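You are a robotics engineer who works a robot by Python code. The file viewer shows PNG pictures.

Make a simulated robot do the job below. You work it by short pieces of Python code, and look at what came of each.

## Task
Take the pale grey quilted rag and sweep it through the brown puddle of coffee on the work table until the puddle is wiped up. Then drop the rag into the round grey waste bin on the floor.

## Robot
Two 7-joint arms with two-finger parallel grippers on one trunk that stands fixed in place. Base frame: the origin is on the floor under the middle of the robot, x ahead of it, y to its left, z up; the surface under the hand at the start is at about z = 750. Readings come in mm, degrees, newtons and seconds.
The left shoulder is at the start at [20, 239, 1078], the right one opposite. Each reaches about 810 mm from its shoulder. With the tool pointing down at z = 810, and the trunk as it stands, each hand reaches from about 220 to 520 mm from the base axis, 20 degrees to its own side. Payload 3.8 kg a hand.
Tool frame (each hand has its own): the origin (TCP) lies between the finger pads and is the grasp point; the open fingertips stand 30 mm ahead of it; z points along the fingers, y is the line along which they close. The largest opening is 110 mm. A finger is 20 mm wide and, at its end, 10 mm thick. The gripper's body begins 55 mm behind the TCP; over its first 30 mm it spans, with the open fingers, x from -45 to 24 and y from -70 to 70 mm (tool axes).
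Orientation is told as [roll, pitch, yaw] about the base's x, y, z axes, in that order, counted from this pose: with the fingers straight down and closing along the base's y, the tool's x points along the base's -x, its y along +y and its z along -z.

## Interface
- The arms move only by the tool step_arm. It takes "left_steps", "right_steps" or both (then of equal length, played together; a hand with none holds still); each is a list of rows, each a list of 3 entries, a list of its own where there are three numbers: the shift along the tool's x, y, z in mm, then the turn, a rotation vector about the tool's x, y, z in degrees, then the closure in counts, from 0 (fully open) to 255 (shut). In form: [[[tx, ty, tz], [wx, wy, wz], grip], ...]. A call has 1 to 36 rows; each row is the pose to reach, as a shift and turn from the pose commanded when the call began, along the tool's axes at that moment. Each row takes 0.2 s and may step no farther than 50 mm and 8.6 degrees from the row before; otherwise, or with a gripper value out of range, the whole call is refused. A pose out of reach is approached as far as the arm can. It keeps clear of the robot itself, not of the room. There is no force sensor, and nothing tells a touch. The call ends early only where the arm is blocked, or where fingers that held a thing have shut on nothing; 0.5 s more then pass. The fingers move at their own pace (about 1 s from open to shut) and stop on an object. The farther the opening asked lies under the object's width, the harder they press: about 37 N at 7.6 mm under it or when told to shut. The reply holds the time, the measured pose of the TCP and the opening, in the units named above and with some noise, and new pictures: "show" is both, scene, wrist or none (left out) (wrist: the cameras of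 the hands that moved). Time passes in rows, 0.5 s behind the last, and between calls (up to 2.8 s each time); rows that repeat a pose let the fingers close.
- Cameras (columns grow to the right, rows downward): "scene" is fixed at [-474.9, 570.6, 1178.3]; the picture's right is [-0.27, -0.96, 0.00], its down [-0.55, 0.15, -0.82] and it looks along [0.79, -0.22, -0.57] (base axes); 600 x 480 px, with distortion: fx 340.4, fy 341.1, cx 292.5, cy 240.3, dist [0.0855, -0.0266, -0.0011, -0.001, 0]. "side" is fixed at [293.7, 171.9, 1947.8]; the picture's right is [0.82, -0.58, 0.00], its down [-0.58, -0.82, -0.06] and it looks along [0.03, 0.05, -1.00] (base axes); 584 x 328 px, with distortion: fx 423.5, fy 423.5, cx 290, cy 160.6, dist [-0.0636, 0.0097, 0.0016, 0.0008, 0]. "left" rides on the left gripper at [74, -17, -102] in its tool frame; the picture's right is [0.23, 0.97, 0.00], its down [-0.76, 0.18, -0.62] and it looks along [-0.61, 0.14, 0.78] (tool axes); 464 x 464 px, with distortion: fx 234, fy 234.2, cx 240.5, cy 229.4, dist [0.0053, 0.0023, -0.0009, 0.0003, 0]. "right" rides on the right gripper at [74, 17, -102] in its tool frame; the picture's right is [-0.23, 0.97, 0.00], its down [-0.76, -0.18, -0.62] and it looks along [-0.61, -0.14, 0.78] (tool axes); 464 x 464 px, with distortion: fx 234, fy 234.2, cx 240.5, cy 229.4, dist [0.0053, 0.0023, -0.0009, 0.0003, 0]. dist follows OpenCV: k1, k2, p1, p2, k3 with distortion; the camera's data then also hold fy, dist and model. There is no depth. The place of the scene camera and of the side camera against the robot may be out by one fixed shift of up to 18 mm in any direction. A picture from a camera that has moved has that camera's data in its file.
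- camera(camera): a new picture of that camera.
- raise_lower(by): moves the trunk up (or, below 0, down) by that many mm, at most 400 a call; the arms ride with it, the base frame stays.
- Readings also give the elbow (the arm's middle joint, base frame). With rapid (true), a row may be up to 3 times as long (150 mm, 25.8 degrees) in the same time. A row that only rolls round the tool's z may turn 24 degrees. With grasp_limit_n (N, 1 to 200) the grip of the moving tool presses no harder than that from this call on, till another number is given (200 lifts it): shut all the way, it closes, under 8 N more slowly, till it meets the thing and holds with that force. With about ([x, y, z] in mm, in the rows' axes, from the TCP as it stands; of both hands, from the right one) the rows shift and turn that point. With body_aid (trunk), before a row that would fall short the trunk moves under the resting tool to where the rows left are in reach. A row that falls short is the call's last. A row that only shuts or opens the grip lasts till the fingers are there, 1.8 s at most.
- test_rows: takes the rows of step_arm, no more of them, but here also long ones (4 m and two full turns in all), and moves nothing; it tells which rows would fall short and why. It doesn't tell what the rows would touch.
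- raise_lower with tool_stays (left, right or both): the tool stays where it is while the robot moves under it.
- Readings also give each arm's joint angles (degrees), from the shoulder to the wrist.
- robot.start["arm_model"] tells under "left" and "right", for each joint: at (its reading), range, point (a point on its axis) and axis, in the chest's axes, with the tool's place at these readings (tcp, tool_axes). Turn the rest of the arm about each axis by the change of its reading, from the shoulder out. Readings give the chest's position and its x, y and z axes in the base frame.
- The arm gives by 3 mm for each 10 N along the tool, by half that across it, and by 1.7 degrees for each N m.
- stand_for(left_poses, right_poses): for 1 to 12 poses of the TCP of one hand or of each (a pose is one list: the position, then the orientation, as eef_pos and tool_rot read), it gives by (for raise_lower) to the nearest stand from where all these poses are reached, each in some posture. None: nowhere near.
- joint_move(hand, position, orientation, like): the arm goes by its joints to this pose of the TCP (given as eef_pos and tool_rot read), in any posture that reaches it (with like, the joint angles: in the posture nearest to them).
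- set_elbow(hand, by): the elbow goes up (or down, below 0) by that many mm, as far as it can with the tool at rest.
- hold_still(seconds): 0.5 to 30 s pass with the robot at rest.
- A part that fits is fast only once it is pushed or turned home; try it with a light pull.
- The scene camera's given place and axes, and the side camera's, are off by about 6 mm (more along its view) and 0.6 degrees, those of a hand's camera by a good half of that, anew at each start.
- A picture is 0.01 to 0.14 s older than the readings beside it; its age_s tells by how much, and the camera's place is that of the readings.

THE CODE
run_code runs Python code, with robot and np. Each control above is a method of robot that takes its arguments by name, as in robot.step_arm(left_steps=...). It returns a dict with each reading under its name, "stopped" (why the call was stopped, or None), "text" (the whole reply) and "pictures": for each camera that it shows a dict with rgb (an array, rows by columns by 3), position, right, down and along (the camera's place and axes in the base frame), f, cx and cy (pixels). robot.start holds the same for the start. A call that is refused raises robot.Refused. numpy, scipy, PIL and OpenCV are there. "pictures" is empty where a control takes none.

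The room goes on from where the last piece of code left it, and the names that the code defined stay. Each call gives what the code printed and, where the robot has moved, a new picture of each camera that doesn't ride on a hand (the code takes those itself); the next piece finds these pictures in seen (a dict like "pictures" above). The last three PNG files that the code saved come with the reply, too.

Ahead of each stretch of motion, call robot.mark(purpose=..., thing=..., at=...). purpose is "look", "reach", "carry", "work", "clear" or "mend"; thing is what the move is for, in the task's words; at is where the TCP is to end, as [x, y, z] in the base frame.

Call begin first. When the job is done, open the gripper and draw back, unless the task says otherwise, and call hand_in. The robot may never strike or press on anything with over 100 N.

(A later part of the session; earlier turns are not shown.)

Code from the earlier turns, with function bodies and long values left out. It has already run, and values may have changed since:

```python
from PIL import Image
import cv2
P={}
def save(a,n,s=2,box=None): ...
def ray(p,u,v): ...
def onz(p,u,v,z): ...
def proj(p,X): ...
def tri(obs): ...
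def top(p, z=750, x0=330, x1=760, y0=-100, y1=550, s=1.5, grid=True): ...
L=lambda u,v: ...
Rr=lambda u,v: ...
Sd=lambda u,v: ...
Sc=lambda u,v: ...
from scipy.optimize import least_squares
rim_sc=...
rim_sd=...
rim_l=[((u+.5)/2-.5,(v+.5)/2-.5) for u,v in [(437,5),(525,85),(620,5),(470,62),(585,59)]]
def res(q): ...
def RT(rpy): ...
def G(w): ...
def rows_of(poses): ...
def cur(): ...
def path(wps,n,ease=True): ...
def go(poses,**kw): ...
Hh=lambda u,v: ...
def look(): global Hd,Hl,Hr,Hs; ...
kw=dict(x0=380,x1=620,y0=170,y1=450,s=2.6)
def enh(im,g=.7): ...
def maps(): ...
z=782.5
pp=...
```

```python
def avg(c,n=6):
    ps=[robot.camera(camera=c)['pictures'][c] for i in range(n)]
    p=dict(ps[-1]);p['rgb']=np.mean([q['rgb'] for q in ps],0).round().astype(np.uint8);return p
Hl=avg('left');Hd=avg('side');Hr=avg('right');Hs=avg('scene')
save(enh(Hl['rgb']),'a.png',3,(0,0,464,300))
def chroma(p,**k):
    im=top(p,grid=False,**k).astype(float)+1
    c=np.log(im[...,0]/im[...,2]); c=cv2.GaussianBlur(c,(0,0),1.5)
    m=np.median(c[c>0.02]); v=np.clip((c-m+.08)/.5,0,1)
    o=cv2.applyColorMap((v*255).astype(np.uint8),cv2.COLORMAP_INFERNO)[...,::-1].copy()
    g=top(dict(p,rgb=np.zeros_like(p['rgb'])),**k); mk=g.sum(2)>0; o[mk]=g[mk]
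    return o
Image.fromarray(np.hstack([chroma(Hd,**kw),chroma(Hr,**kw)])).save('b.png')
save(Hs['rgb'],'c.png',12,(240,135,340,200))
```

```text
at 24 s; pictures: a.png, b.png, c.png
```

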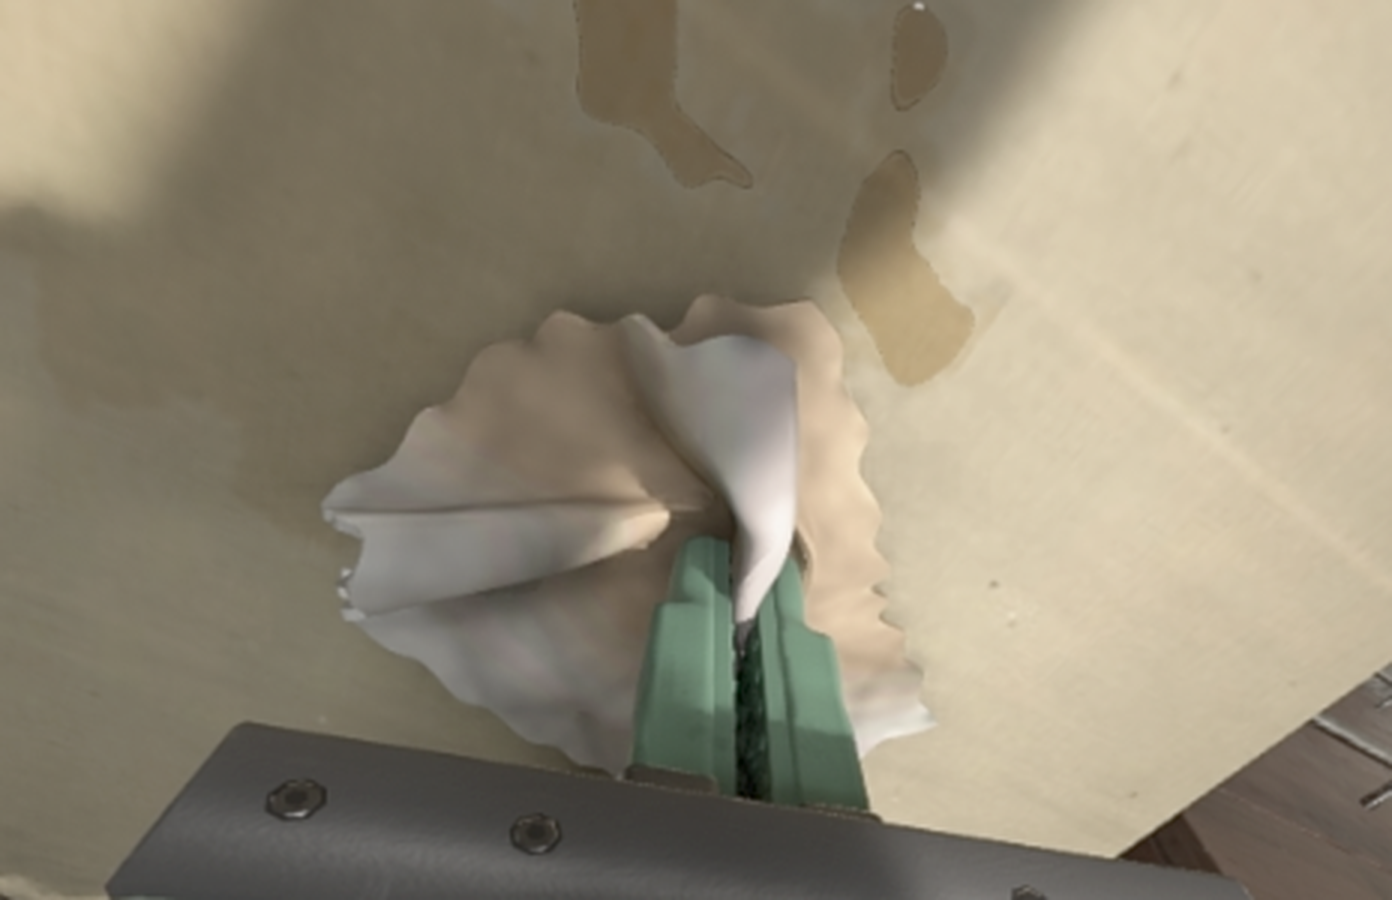

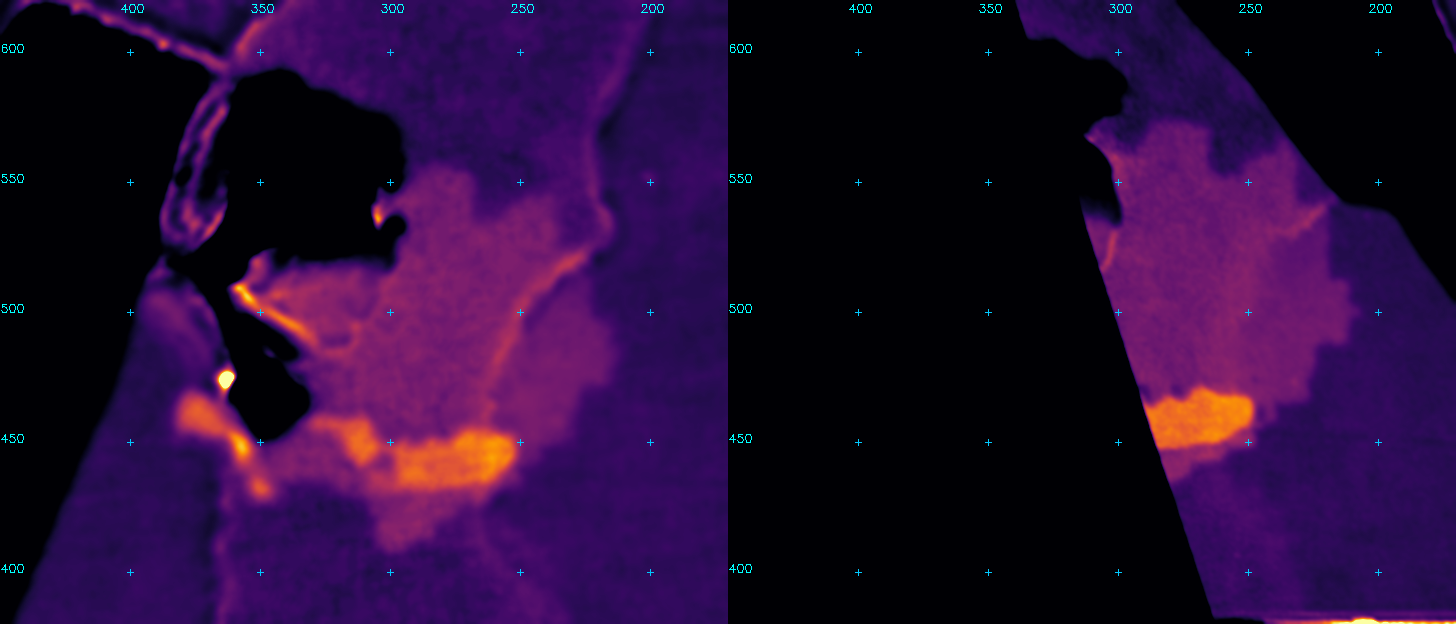

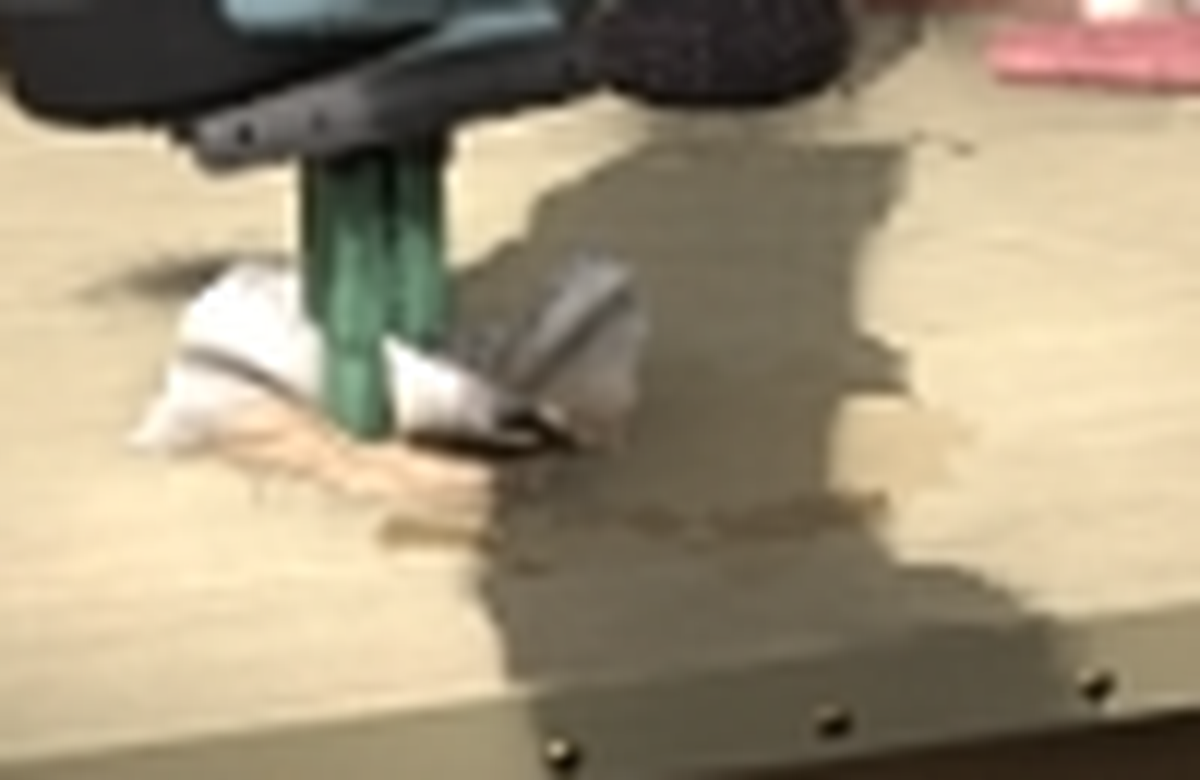

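```python
robot.mark(purpose='work',thing='brown puddle of coffee',at=[502,405,785])
z=785
pp=path([[495,394,z,0,0,15,255],[450,388,z,0,0,15,255],[428,345,z,0,0,15,255],[427,295,z,0,0,15,255],[432,252,z,0,0,15,255],[460,232,z,0,0,15,255],[487,255,z,0,0,15,255],[491,310,z,0,0,15,255],[494,360,z,0,0,15,255],[502,405,z,0,0,15,255]],36)
print(robot.test_rows(left_steps=rows_of(pp))['text'])
r=go(pp)
def look():
    global Hl,Hr,Hs,Hd
    Hl=avg('left',3);Hd=avg('side');Hr=avg('right',3);Hs=avg('scene',4)
    save(enh(Hl['rgb']),'a.png',3,(0,0,464,300))
    Image.fromarray(np.vstack([np.hstack([chroma(Hd,**kw),chroma(Hr,**kw)]),np.hstack([enh(top(Hd,**kw)),enh(top(Hl,**kw))])])).save('b.png')
    save(Hs['rgb'],'c.png',10,(225,125,345,205))
look()
```

```text
every row is in reach
cmd [502. 405. 785.   0.   0.  15. 255.]
clock: 31.3
left_eef_pos: [501.6, 405.3, 784.0]
left_tool_rot: [0.0, 0.1, 15.3]
left_grip_width: 3.5
left_joint angles: [64.9, 54.4, -69.2, 77.8, 75.9, -87.0, 36.4]
left_elbow: [214.3, 483.8, 997.0]
right_eef_pos: [420.1, 34.4, 953.9]
right_tool_rot: [0.0, 0.1, 0.0]
right_grip_width: 110.3
right_joint angles: [89.0, 6.8, -77.0, 87.6, -91.5, 102.8, -99.4]
right_elbow: [344.7, -245.6, 1081.9]
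left joints allow a turn about the tool's z of: [210.0, -140.0]
trunk travel left (down, up): [-175.0, 395.0]
chest position: [0.0, -0.9, 1077.1]
chest axes: [[1.0, 0.0, 0.0], [0.0, 1.0, 0.0001], [0.0, -0.0001, 1.0]]
stopped None
at 31 s; pictures: scene, side, a.png, b.png, c.png
```

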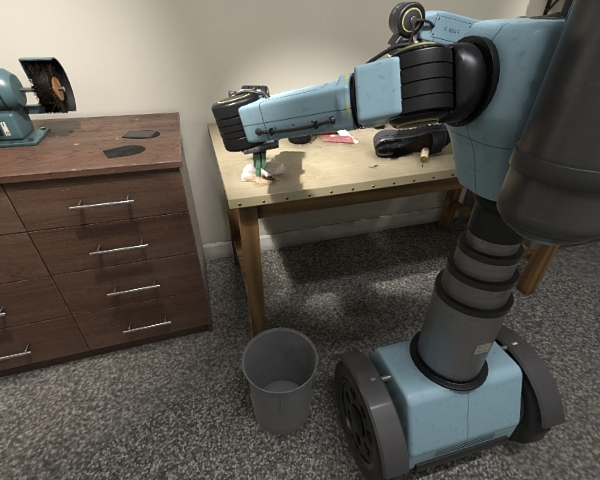

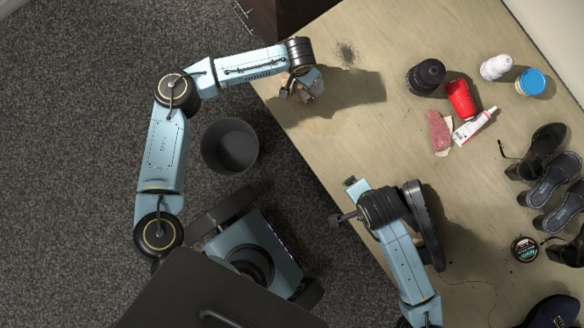

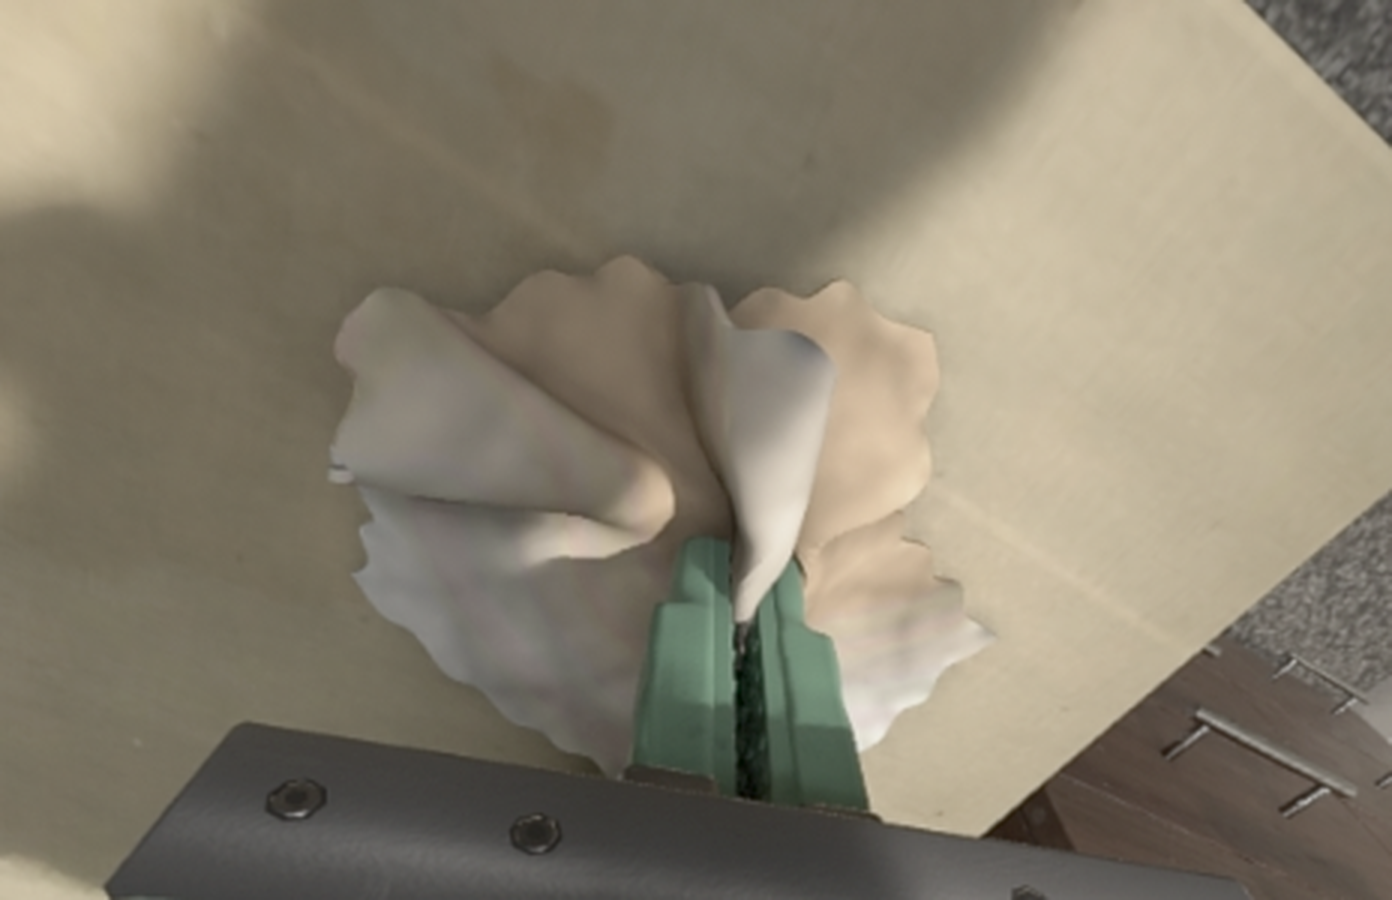

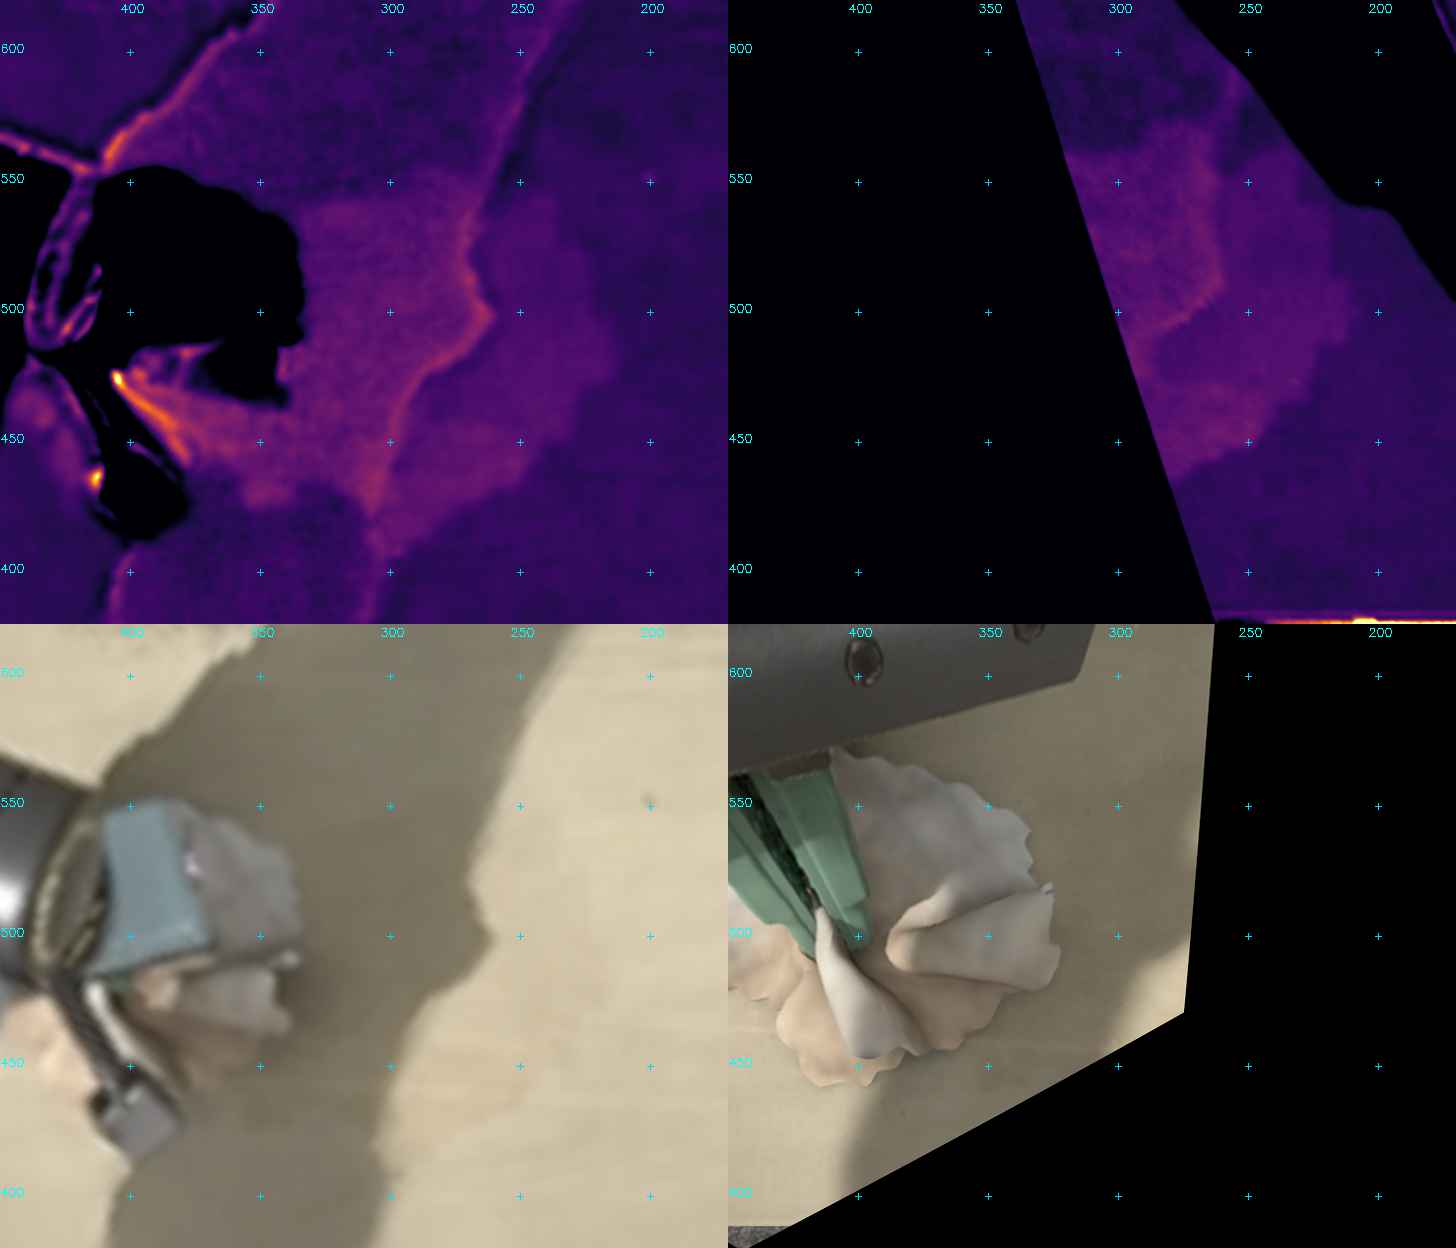

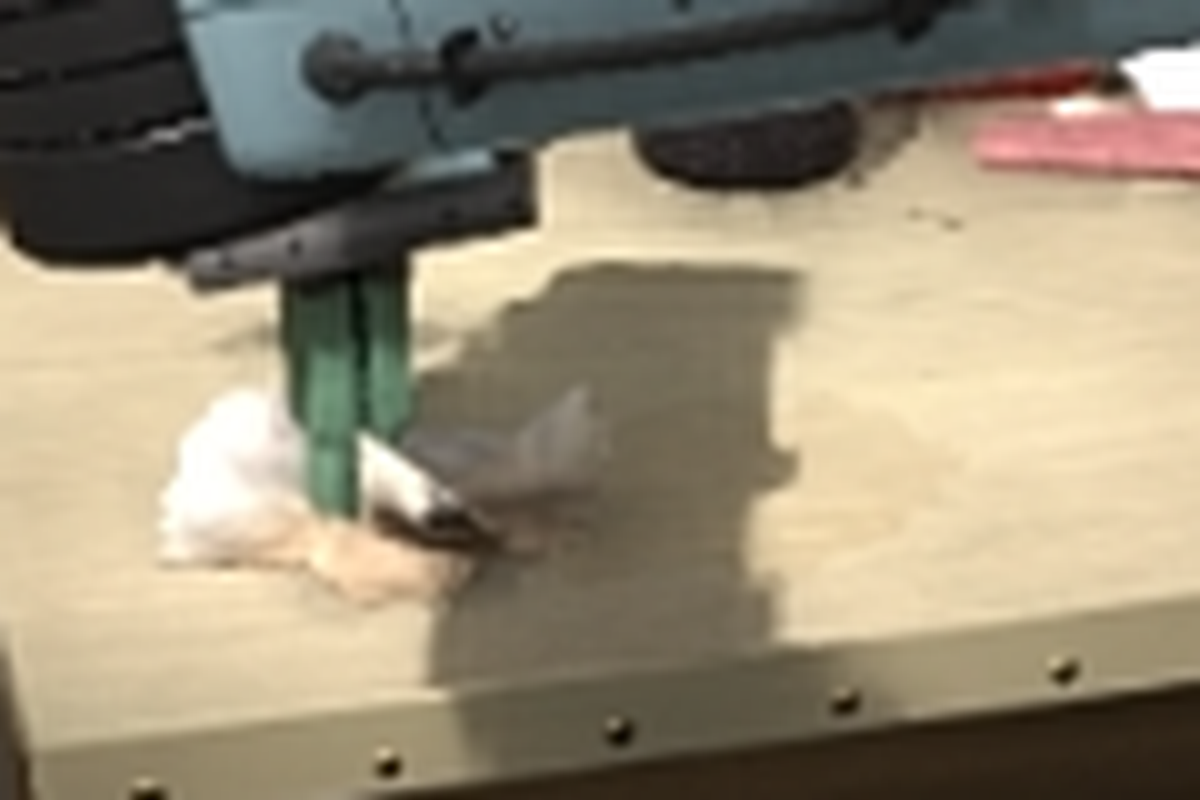

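```python
pp=path([[492,407,845,0,0,15,255],[455,412,888,0,0,15,255],[395,418,900,0,0,15,255]],9)
pp2=np.vstack([pp,[300,425,885,0,0,15,255],[225,430,780,0,0,15,255],[203,430,620,0,0,15,255],[203,430,420,0,0,15,255]])
print(robot.test_rows(left_steps=rows_of(pp2))['text'])
robot.mark(purpose='carry',thing='pale grey quilted rag',at=[203,430,420])
r=go(pp)
kw=dict(x0=360,x1=620,y0=170,y1=490,s=2.4)
look()
```

```text
every row is in reach
cmd [395. 418. 900.   0.   0.  15. 255.]
clock: 33.5
left_eef_pos: [395.4, 418.5, 900.4]
left_tool_rot: [0.0, 0.0, 15.3]
left_grip_width: 3.5
left_joint angles: [68.9, 75.1, -63.2, 107.4, 86.7, -97.7, 46.0]
left_elbow: [126.6, 545.7, 1053.4]
right_eef_pos: [420.1, 34.4, 953.9]
right_tool_rot: [0.0, 0.1, 0.0]
right_grip_width: 110.3
right_joint angles: [88.9, 6.8, -77.1, 87.7, -91.6, 102.7, -99.4]
right_elbow: [344.7, -245.6, 1081.9]
left joints allow a turn about the tool's z of: [210.0, -120.0]
trunk travel left (down, up): [-175.0, 395.0]
chest position: [0.1, 0.6, 1079.0]
chest axes: [[1.0, 0.0, 0.0], [0.0, 1.0, 0.0], [0.0, 0.0, 1.0]]
stopped None
at 35 s; pictures: scene, side, a.png, b.png, c.png
```

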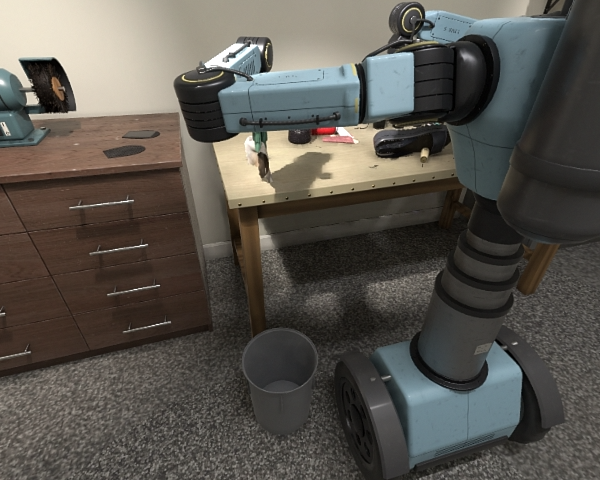

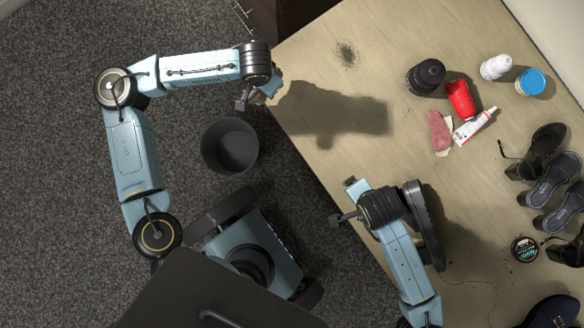

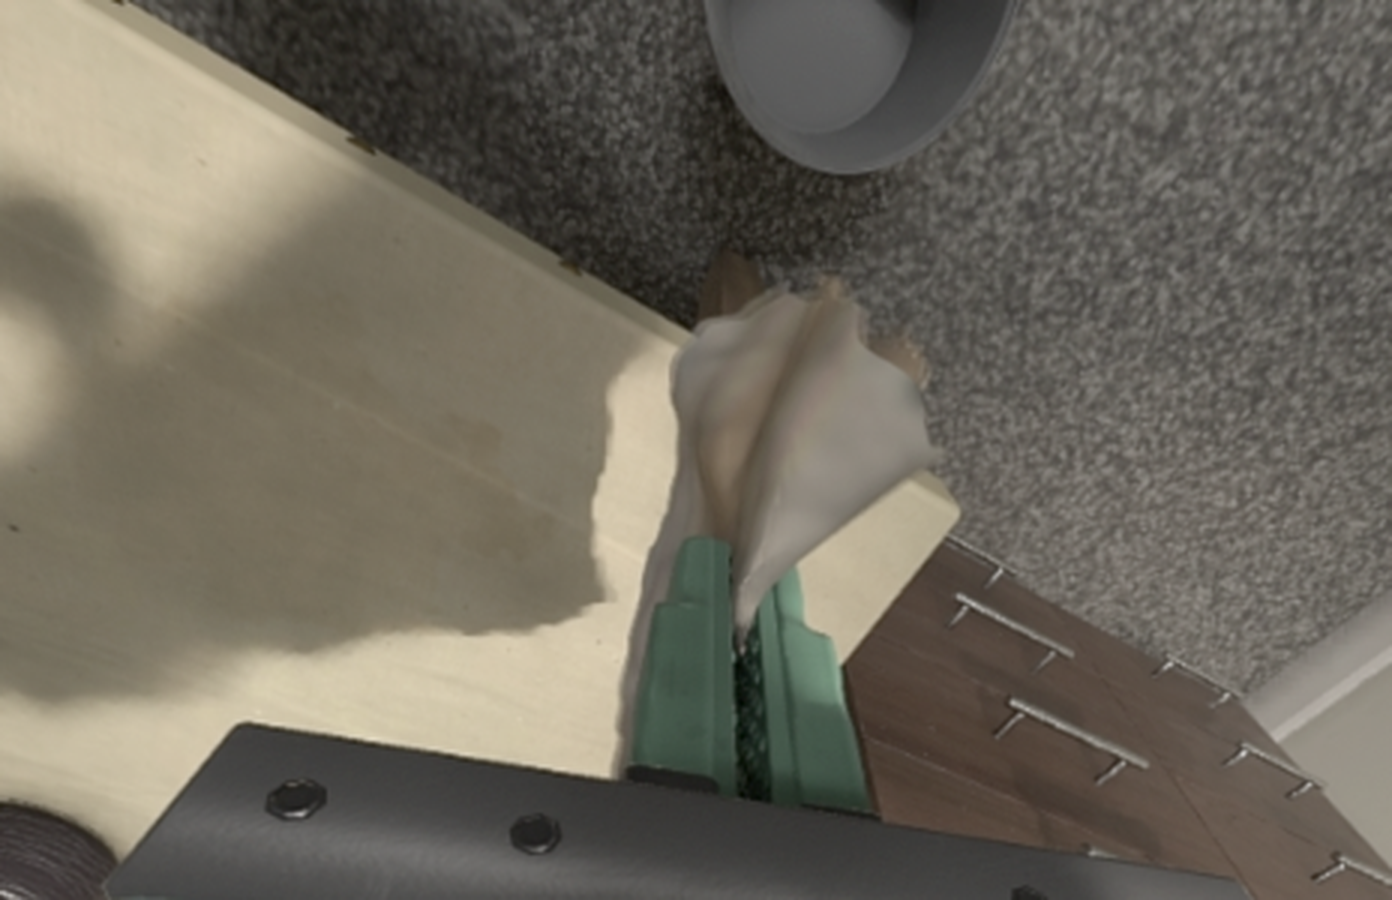

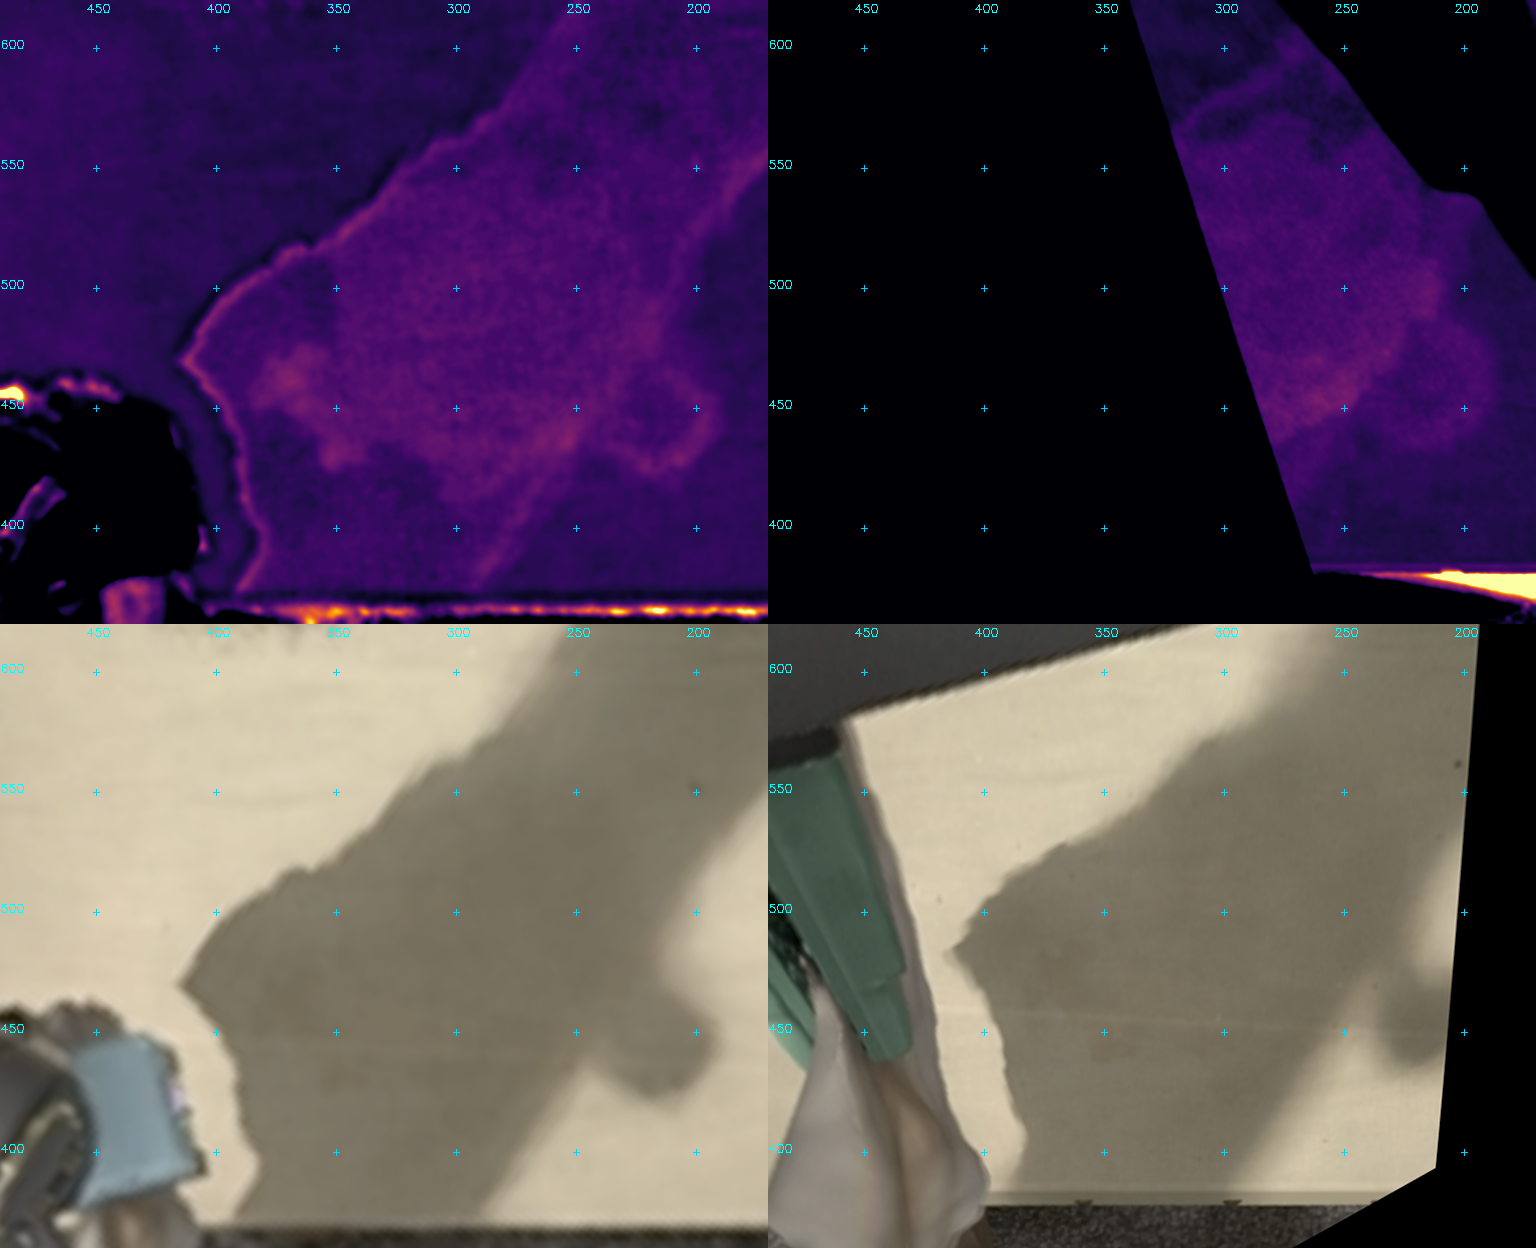

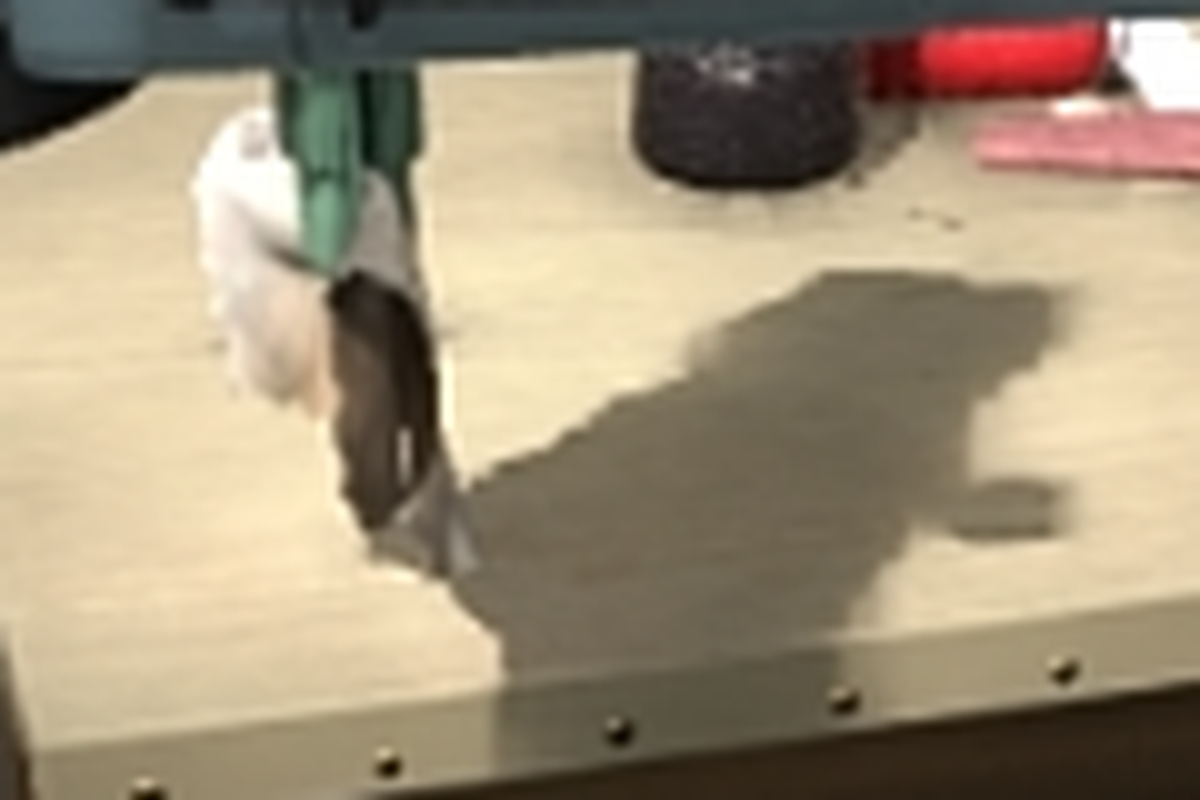

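```python
sh=np.array([14,-4,7.])
sc2=dict(P['scene'],position=P['scene']['position']+sh);sd2=dict(P['side'],position=P['side']['position']+sh)
rim_l2=[((u+.5)/3-.5,(v+.5)/3-.5) for u,v in [(706,5),(722,80),(770,145),(850,174),(930,143),(990,70),(1018,5)]]
def res(q):
    o=[]
    for p,l in ((sc2,rim_sc),(sd2,rim_sd),(P['left'],rim_l),(Hl,rim_l2)):
        for u,v in l: o.append(np.linalg.norm(onz(p,u,v,q[2])[:2]-q[:2])-q[3])
    return o
f=least_squares(res,[200,430,280,110]);print(f.x,f.fun)
bx,by_,bz,br=f.x
assert abs(bx-203)<15 and abs(by_-430)<15 and bz<310
tx,ty=bx-3,by_+3
pp=path([[315,424,885,0,0,15,255],[240,429,800,0,0,15,255],[tx+5,ty,650,0,0,15,255],[tx,ty,420,0,0,15,255]],22)
t=robot.test_rows(left_steps=rows_of(pp))['text'];print(t)
assert 'every row' in t
robot.mark(purpose='carry',thing='pale grey quilted rag',at=[round(tx),round(ty),420])
r=go(pp)
Hl=robot.camera(camera='left')['pictures']['left'];Hs=avg('scene',2)
save(enh(Hl['rgb']),'a.png',2);save(enh(Hs['rgb']),'b.png',4,(190,230,400,450))
```

```text
[200.5 432.1 275.4 118.3] [-7.6 -1.4  7.   0.8 -3.6  2.9 -3.5  4.3  1.2  1.4 -1.7 -4.4  2.4  0.1
 -3.7 -3.9 -0.2  1.2  0.1  1.6  1.8 -3.4  0.2  0.4  2.   2.8  1.7  1.4]
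every row is in reach
cmd [197.5 435.1 420.    0.    0.   15.  255. ]
clock: 39.5
left_eef_pos: [197.8, 434.3, 419.9]
left_tool_rot: [0.0, 0.1, 15.3]
left_grip_width: 3.5
left_joint angles: [28.6, 55.2, -102.9, 72.0, 53.5, -22.4, 61.5]
left_elbow: [112.0, 486.7, 892.4]
right_eef_pos: [420.2, 34.4, 953.9]
right_tool_rot: [0.0, 0.1, 0.0]
right_grip_width: 110.3
right_joint angles: [89.0, 6.8, -77.0, 87.6, -91.6, 102.8, -99.4]
right_elbow: [344.7, -245.6, 1081.9]
left joints allow a turn about the tool's z of: [290.0, -270.0]
trunk travel left (down, up): [-175.0, 395.0]
chest position: [-0.5, -0.4, 1078.6]
chest axes: [[1.0, 0.0, 0.0], [0.0, 1.0, 0.0], [0.0, 0.0, 1.0]]
stopped None
at 40 s; pictures: scene, side, a.png, b.png
```

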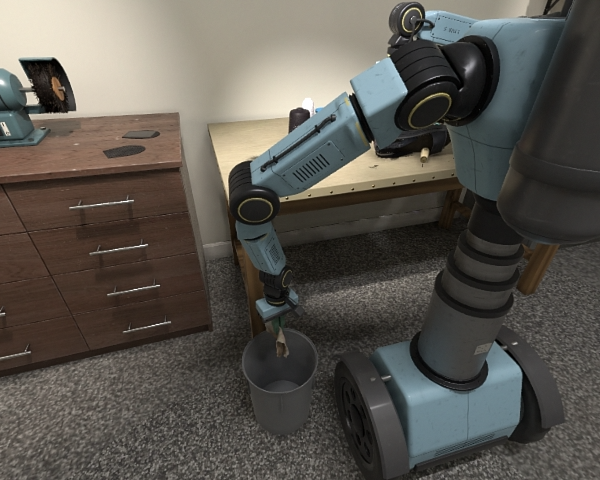

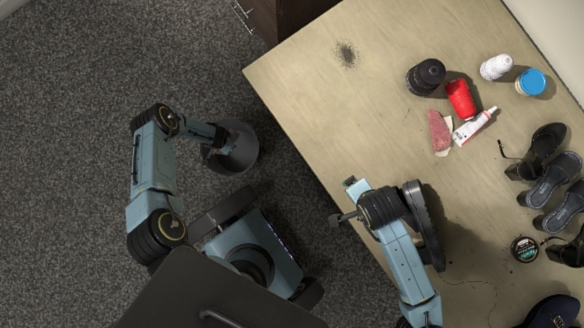

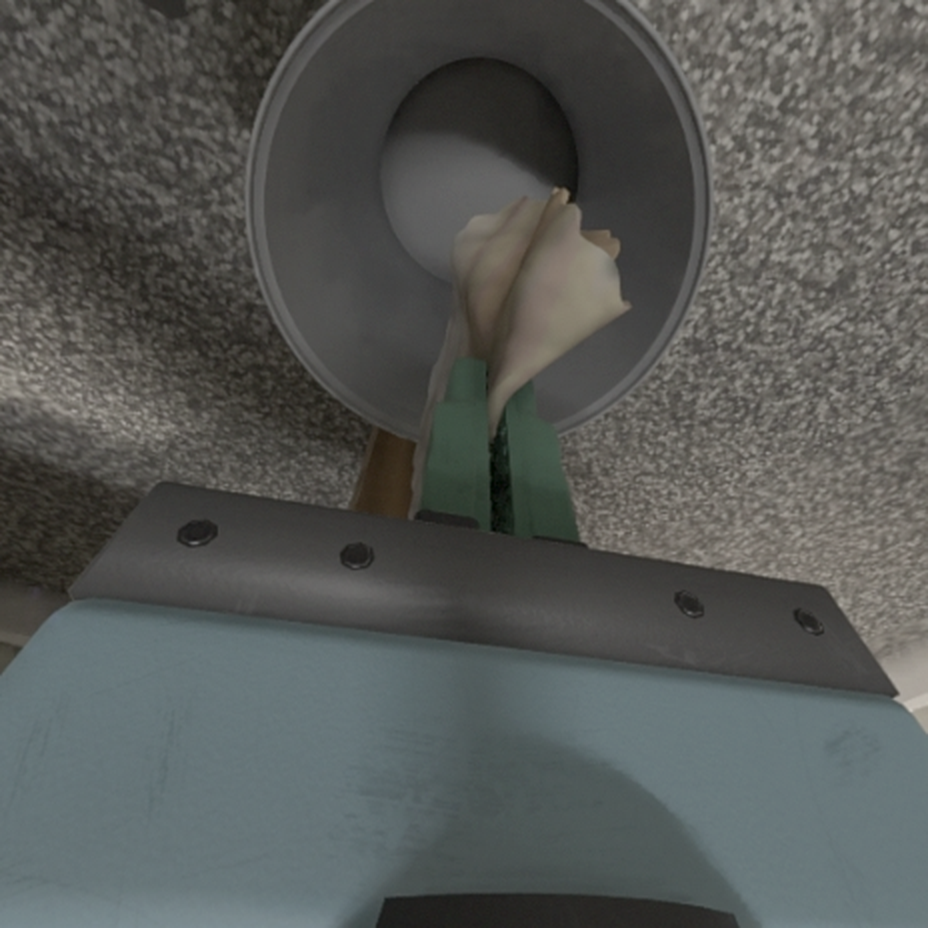

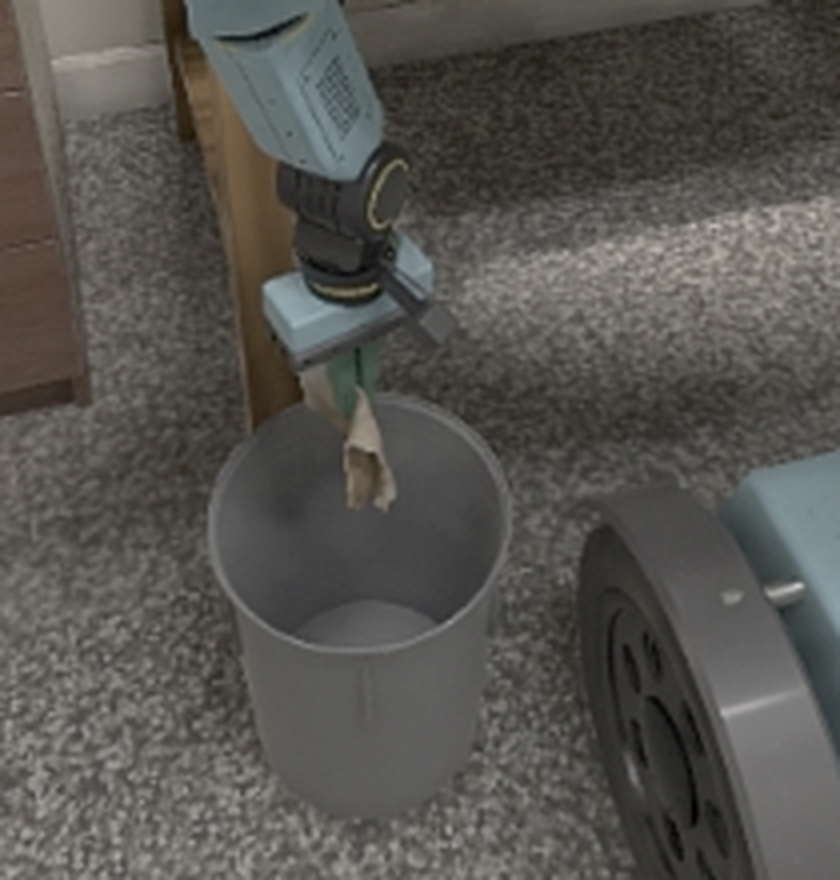

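```python
Hd=avg('side')
Image.fromarray(np.hstack([chroma(Hd,**kw),top(Hd,**kw)])).save('a.png')
pts=np.array([onz(Hl,(u+.5)/2-.5,(v+.5)/2-.5,bz)[:2] for u,v in [(246,200),(714,200),(325,5),(635,5),(290,355),(390,432),(580,427),(680,330)]])
f2=least_squares(lambda q:np.linalg.norm(pts-q[:2],axis=1)-q[2],[200,430,115]);print(f2.x,f2.fun)
```

```text
[198.7 434.3 115.1] [-1.2  0.1 -0.4  0.4  2.2 -0.9 -0.4  0.2]
at 40 s; pictures: a.png
```

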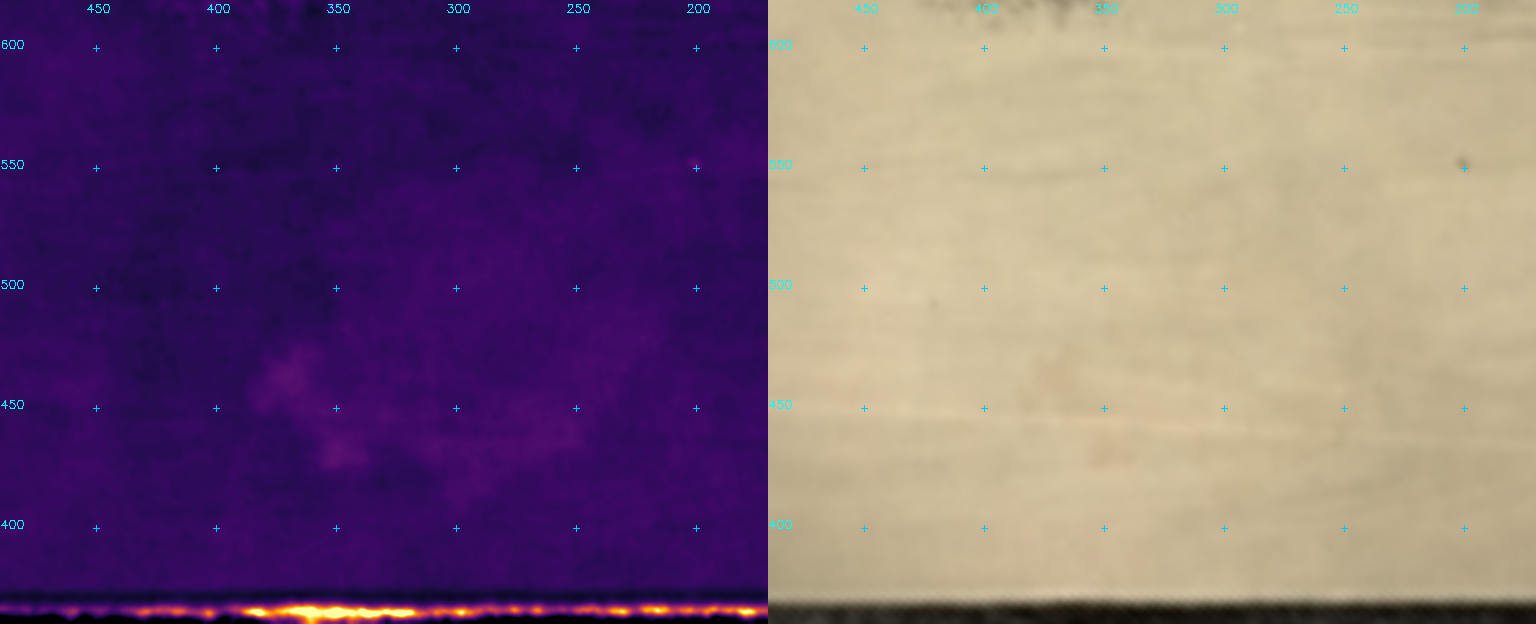

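```python
robot.mark(purpose='clear',thing='pale grey quilted rag',at=[round(tx),round(ty),420])
r=go([[tx,ty,420,0,0,15,0]])
Hl=robot.camera(camera='left')['pictures']['left'];Hs=avg('scene',2)
save(enh(Hl['rgb']),'a.png',2);save(enh(Hs['rgb']),'b.png',4,(190,230,400,450))
```

```text
cmd [197.5 435.1 420.    0.    0.   15.    0. ]
clock: 41.6
left_eef_pos: [198.1, 434.6, 420.4]
left_tool_rot: [0.0, 0.1, 15.3]
left_grip_width: 110.0
left_joint angles: [28.6, 55.3, -102.8, 72.1, 53.4, -22.5, 61.6]
left_elbow: [112.9, 487.4, 889.3]
right_eef_pos: [420.2, 34.4, 953.9]
right_tool_rot: [0.0, 0.1, 0.0]
right_grip_width: 110.3
right_joint angles: [89.0, 6.8, -77.0, 87.6, -91.6, 102.8, -99.4]
right_elbow: [344.7, -245.6, 1081.9]
left joints allow a turn about the tool's z of: [290.0, -270.0]
trunk travel left (down, up): [-175.0, 395.0]
chest position: [-0.5, -0.4, 1078.6]
chest axes: [[1.0, 0.0, 0.0], [0.0, 1.0, 0.0], [0.0, 0.0, 1.0]]
stopped None
at 42 s; pictures: scene, side, a.png, b.png
```

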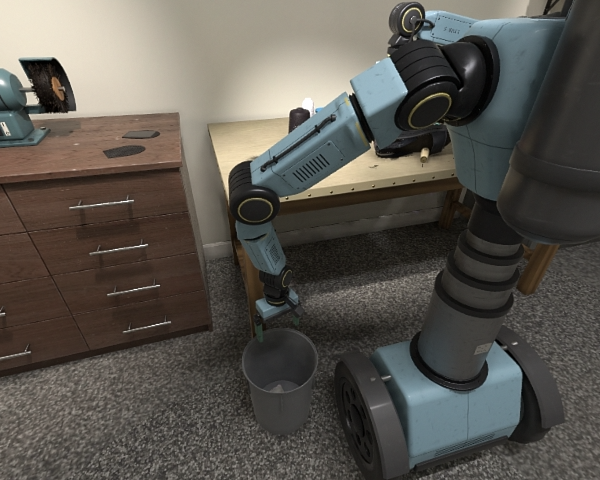

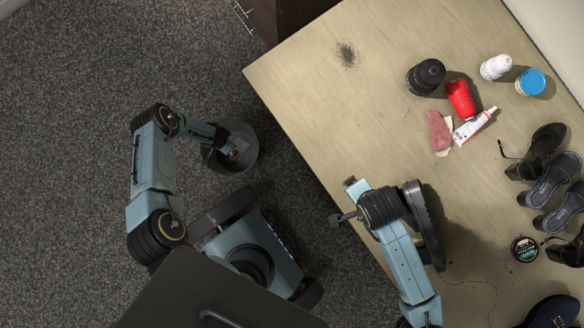

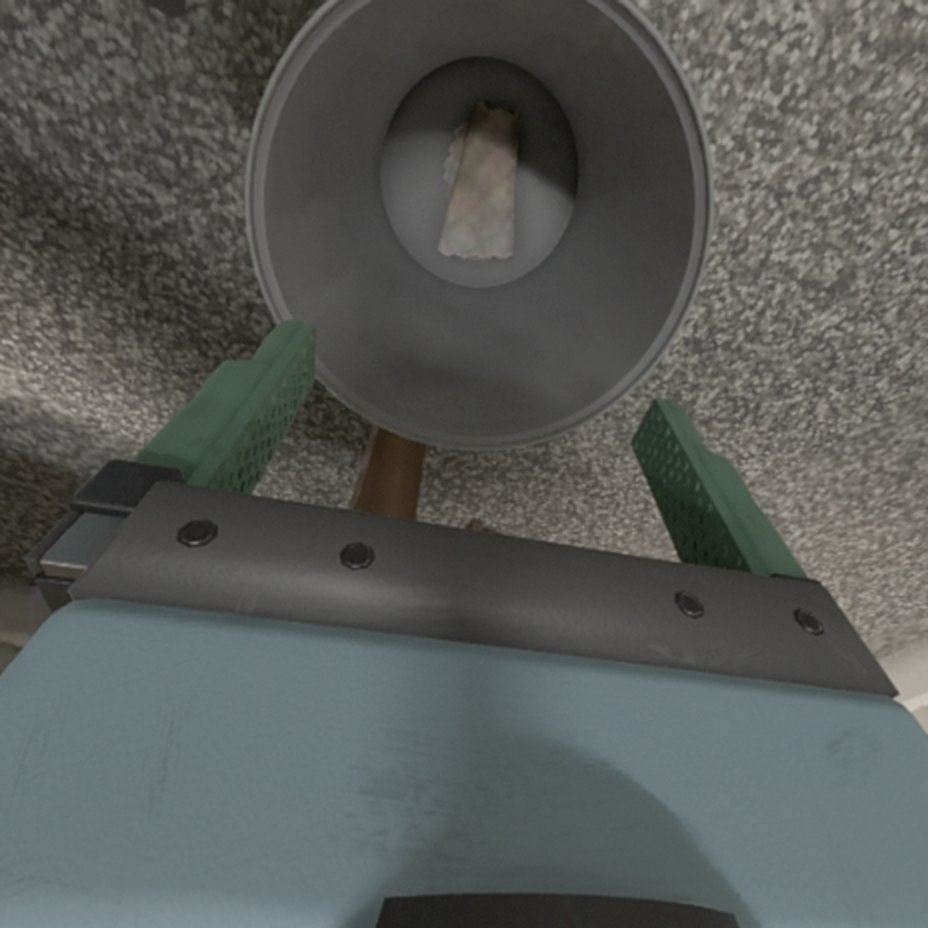

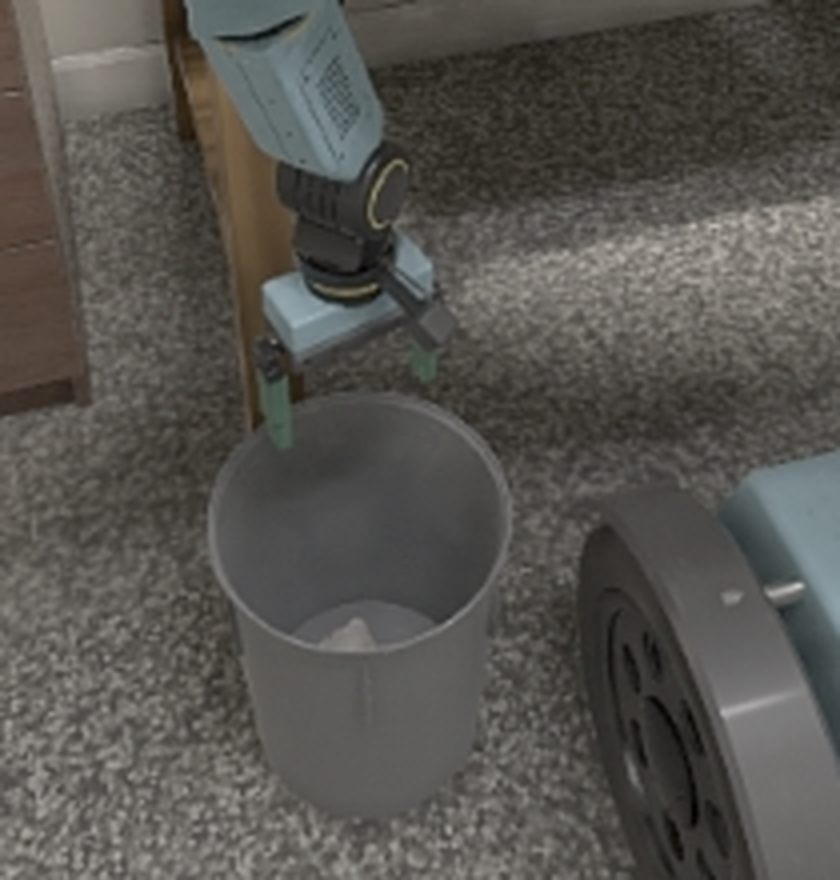

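```python
robot.mark(purpose='clear',thing='round grey waste bin',at=[205,435,620])
r=go(path([[205,435,620,0,0,15,0]],7))
Hd=avg('side',3)
save(np.vstack([P['side']['rgb'],Hd['rgb']]),'a.png',2)
```

```text
cmd [205. 435. 620.   0.   0.  15.   0.]
clock: 43.4
left_eef_pos: [204.3, 435.5, 620.7]
left_tool_rot: [0.0, 0.1, 15.3]
left_grip_width: 110.0
left_joint angles: [40.6, 85.8, -96.5, 115.9, 53.7, -44.2, 61.4]
left_elbow: [49.2, 557.9, 1035.4]
right_eef_pos: [420.2, 34.5, 953.8]
right_tool_rot: [0.0, 0.1, 0.0]
right_grip_width: 110.3
right_joint angles: [88.9, 6.8, -77.1, 87.7, -91.6, 102.7, -99.4]
right_elbow: [344.7, -245.6, 1081.9]
left joints allow a turn about the tool's z of: [230.0, -110.0]
trunk travel left (down, up): [-175.0, 395.0]
chest position: [1.0, 0.0, 1079.0]
chest axes: [[1.0, 0.0, -0.0001], [0.0, 1.0, 0.0], [0.0001, 0.0, 1.0]]
stopped None
at 43 s; pictures: scene, side, a.png
```

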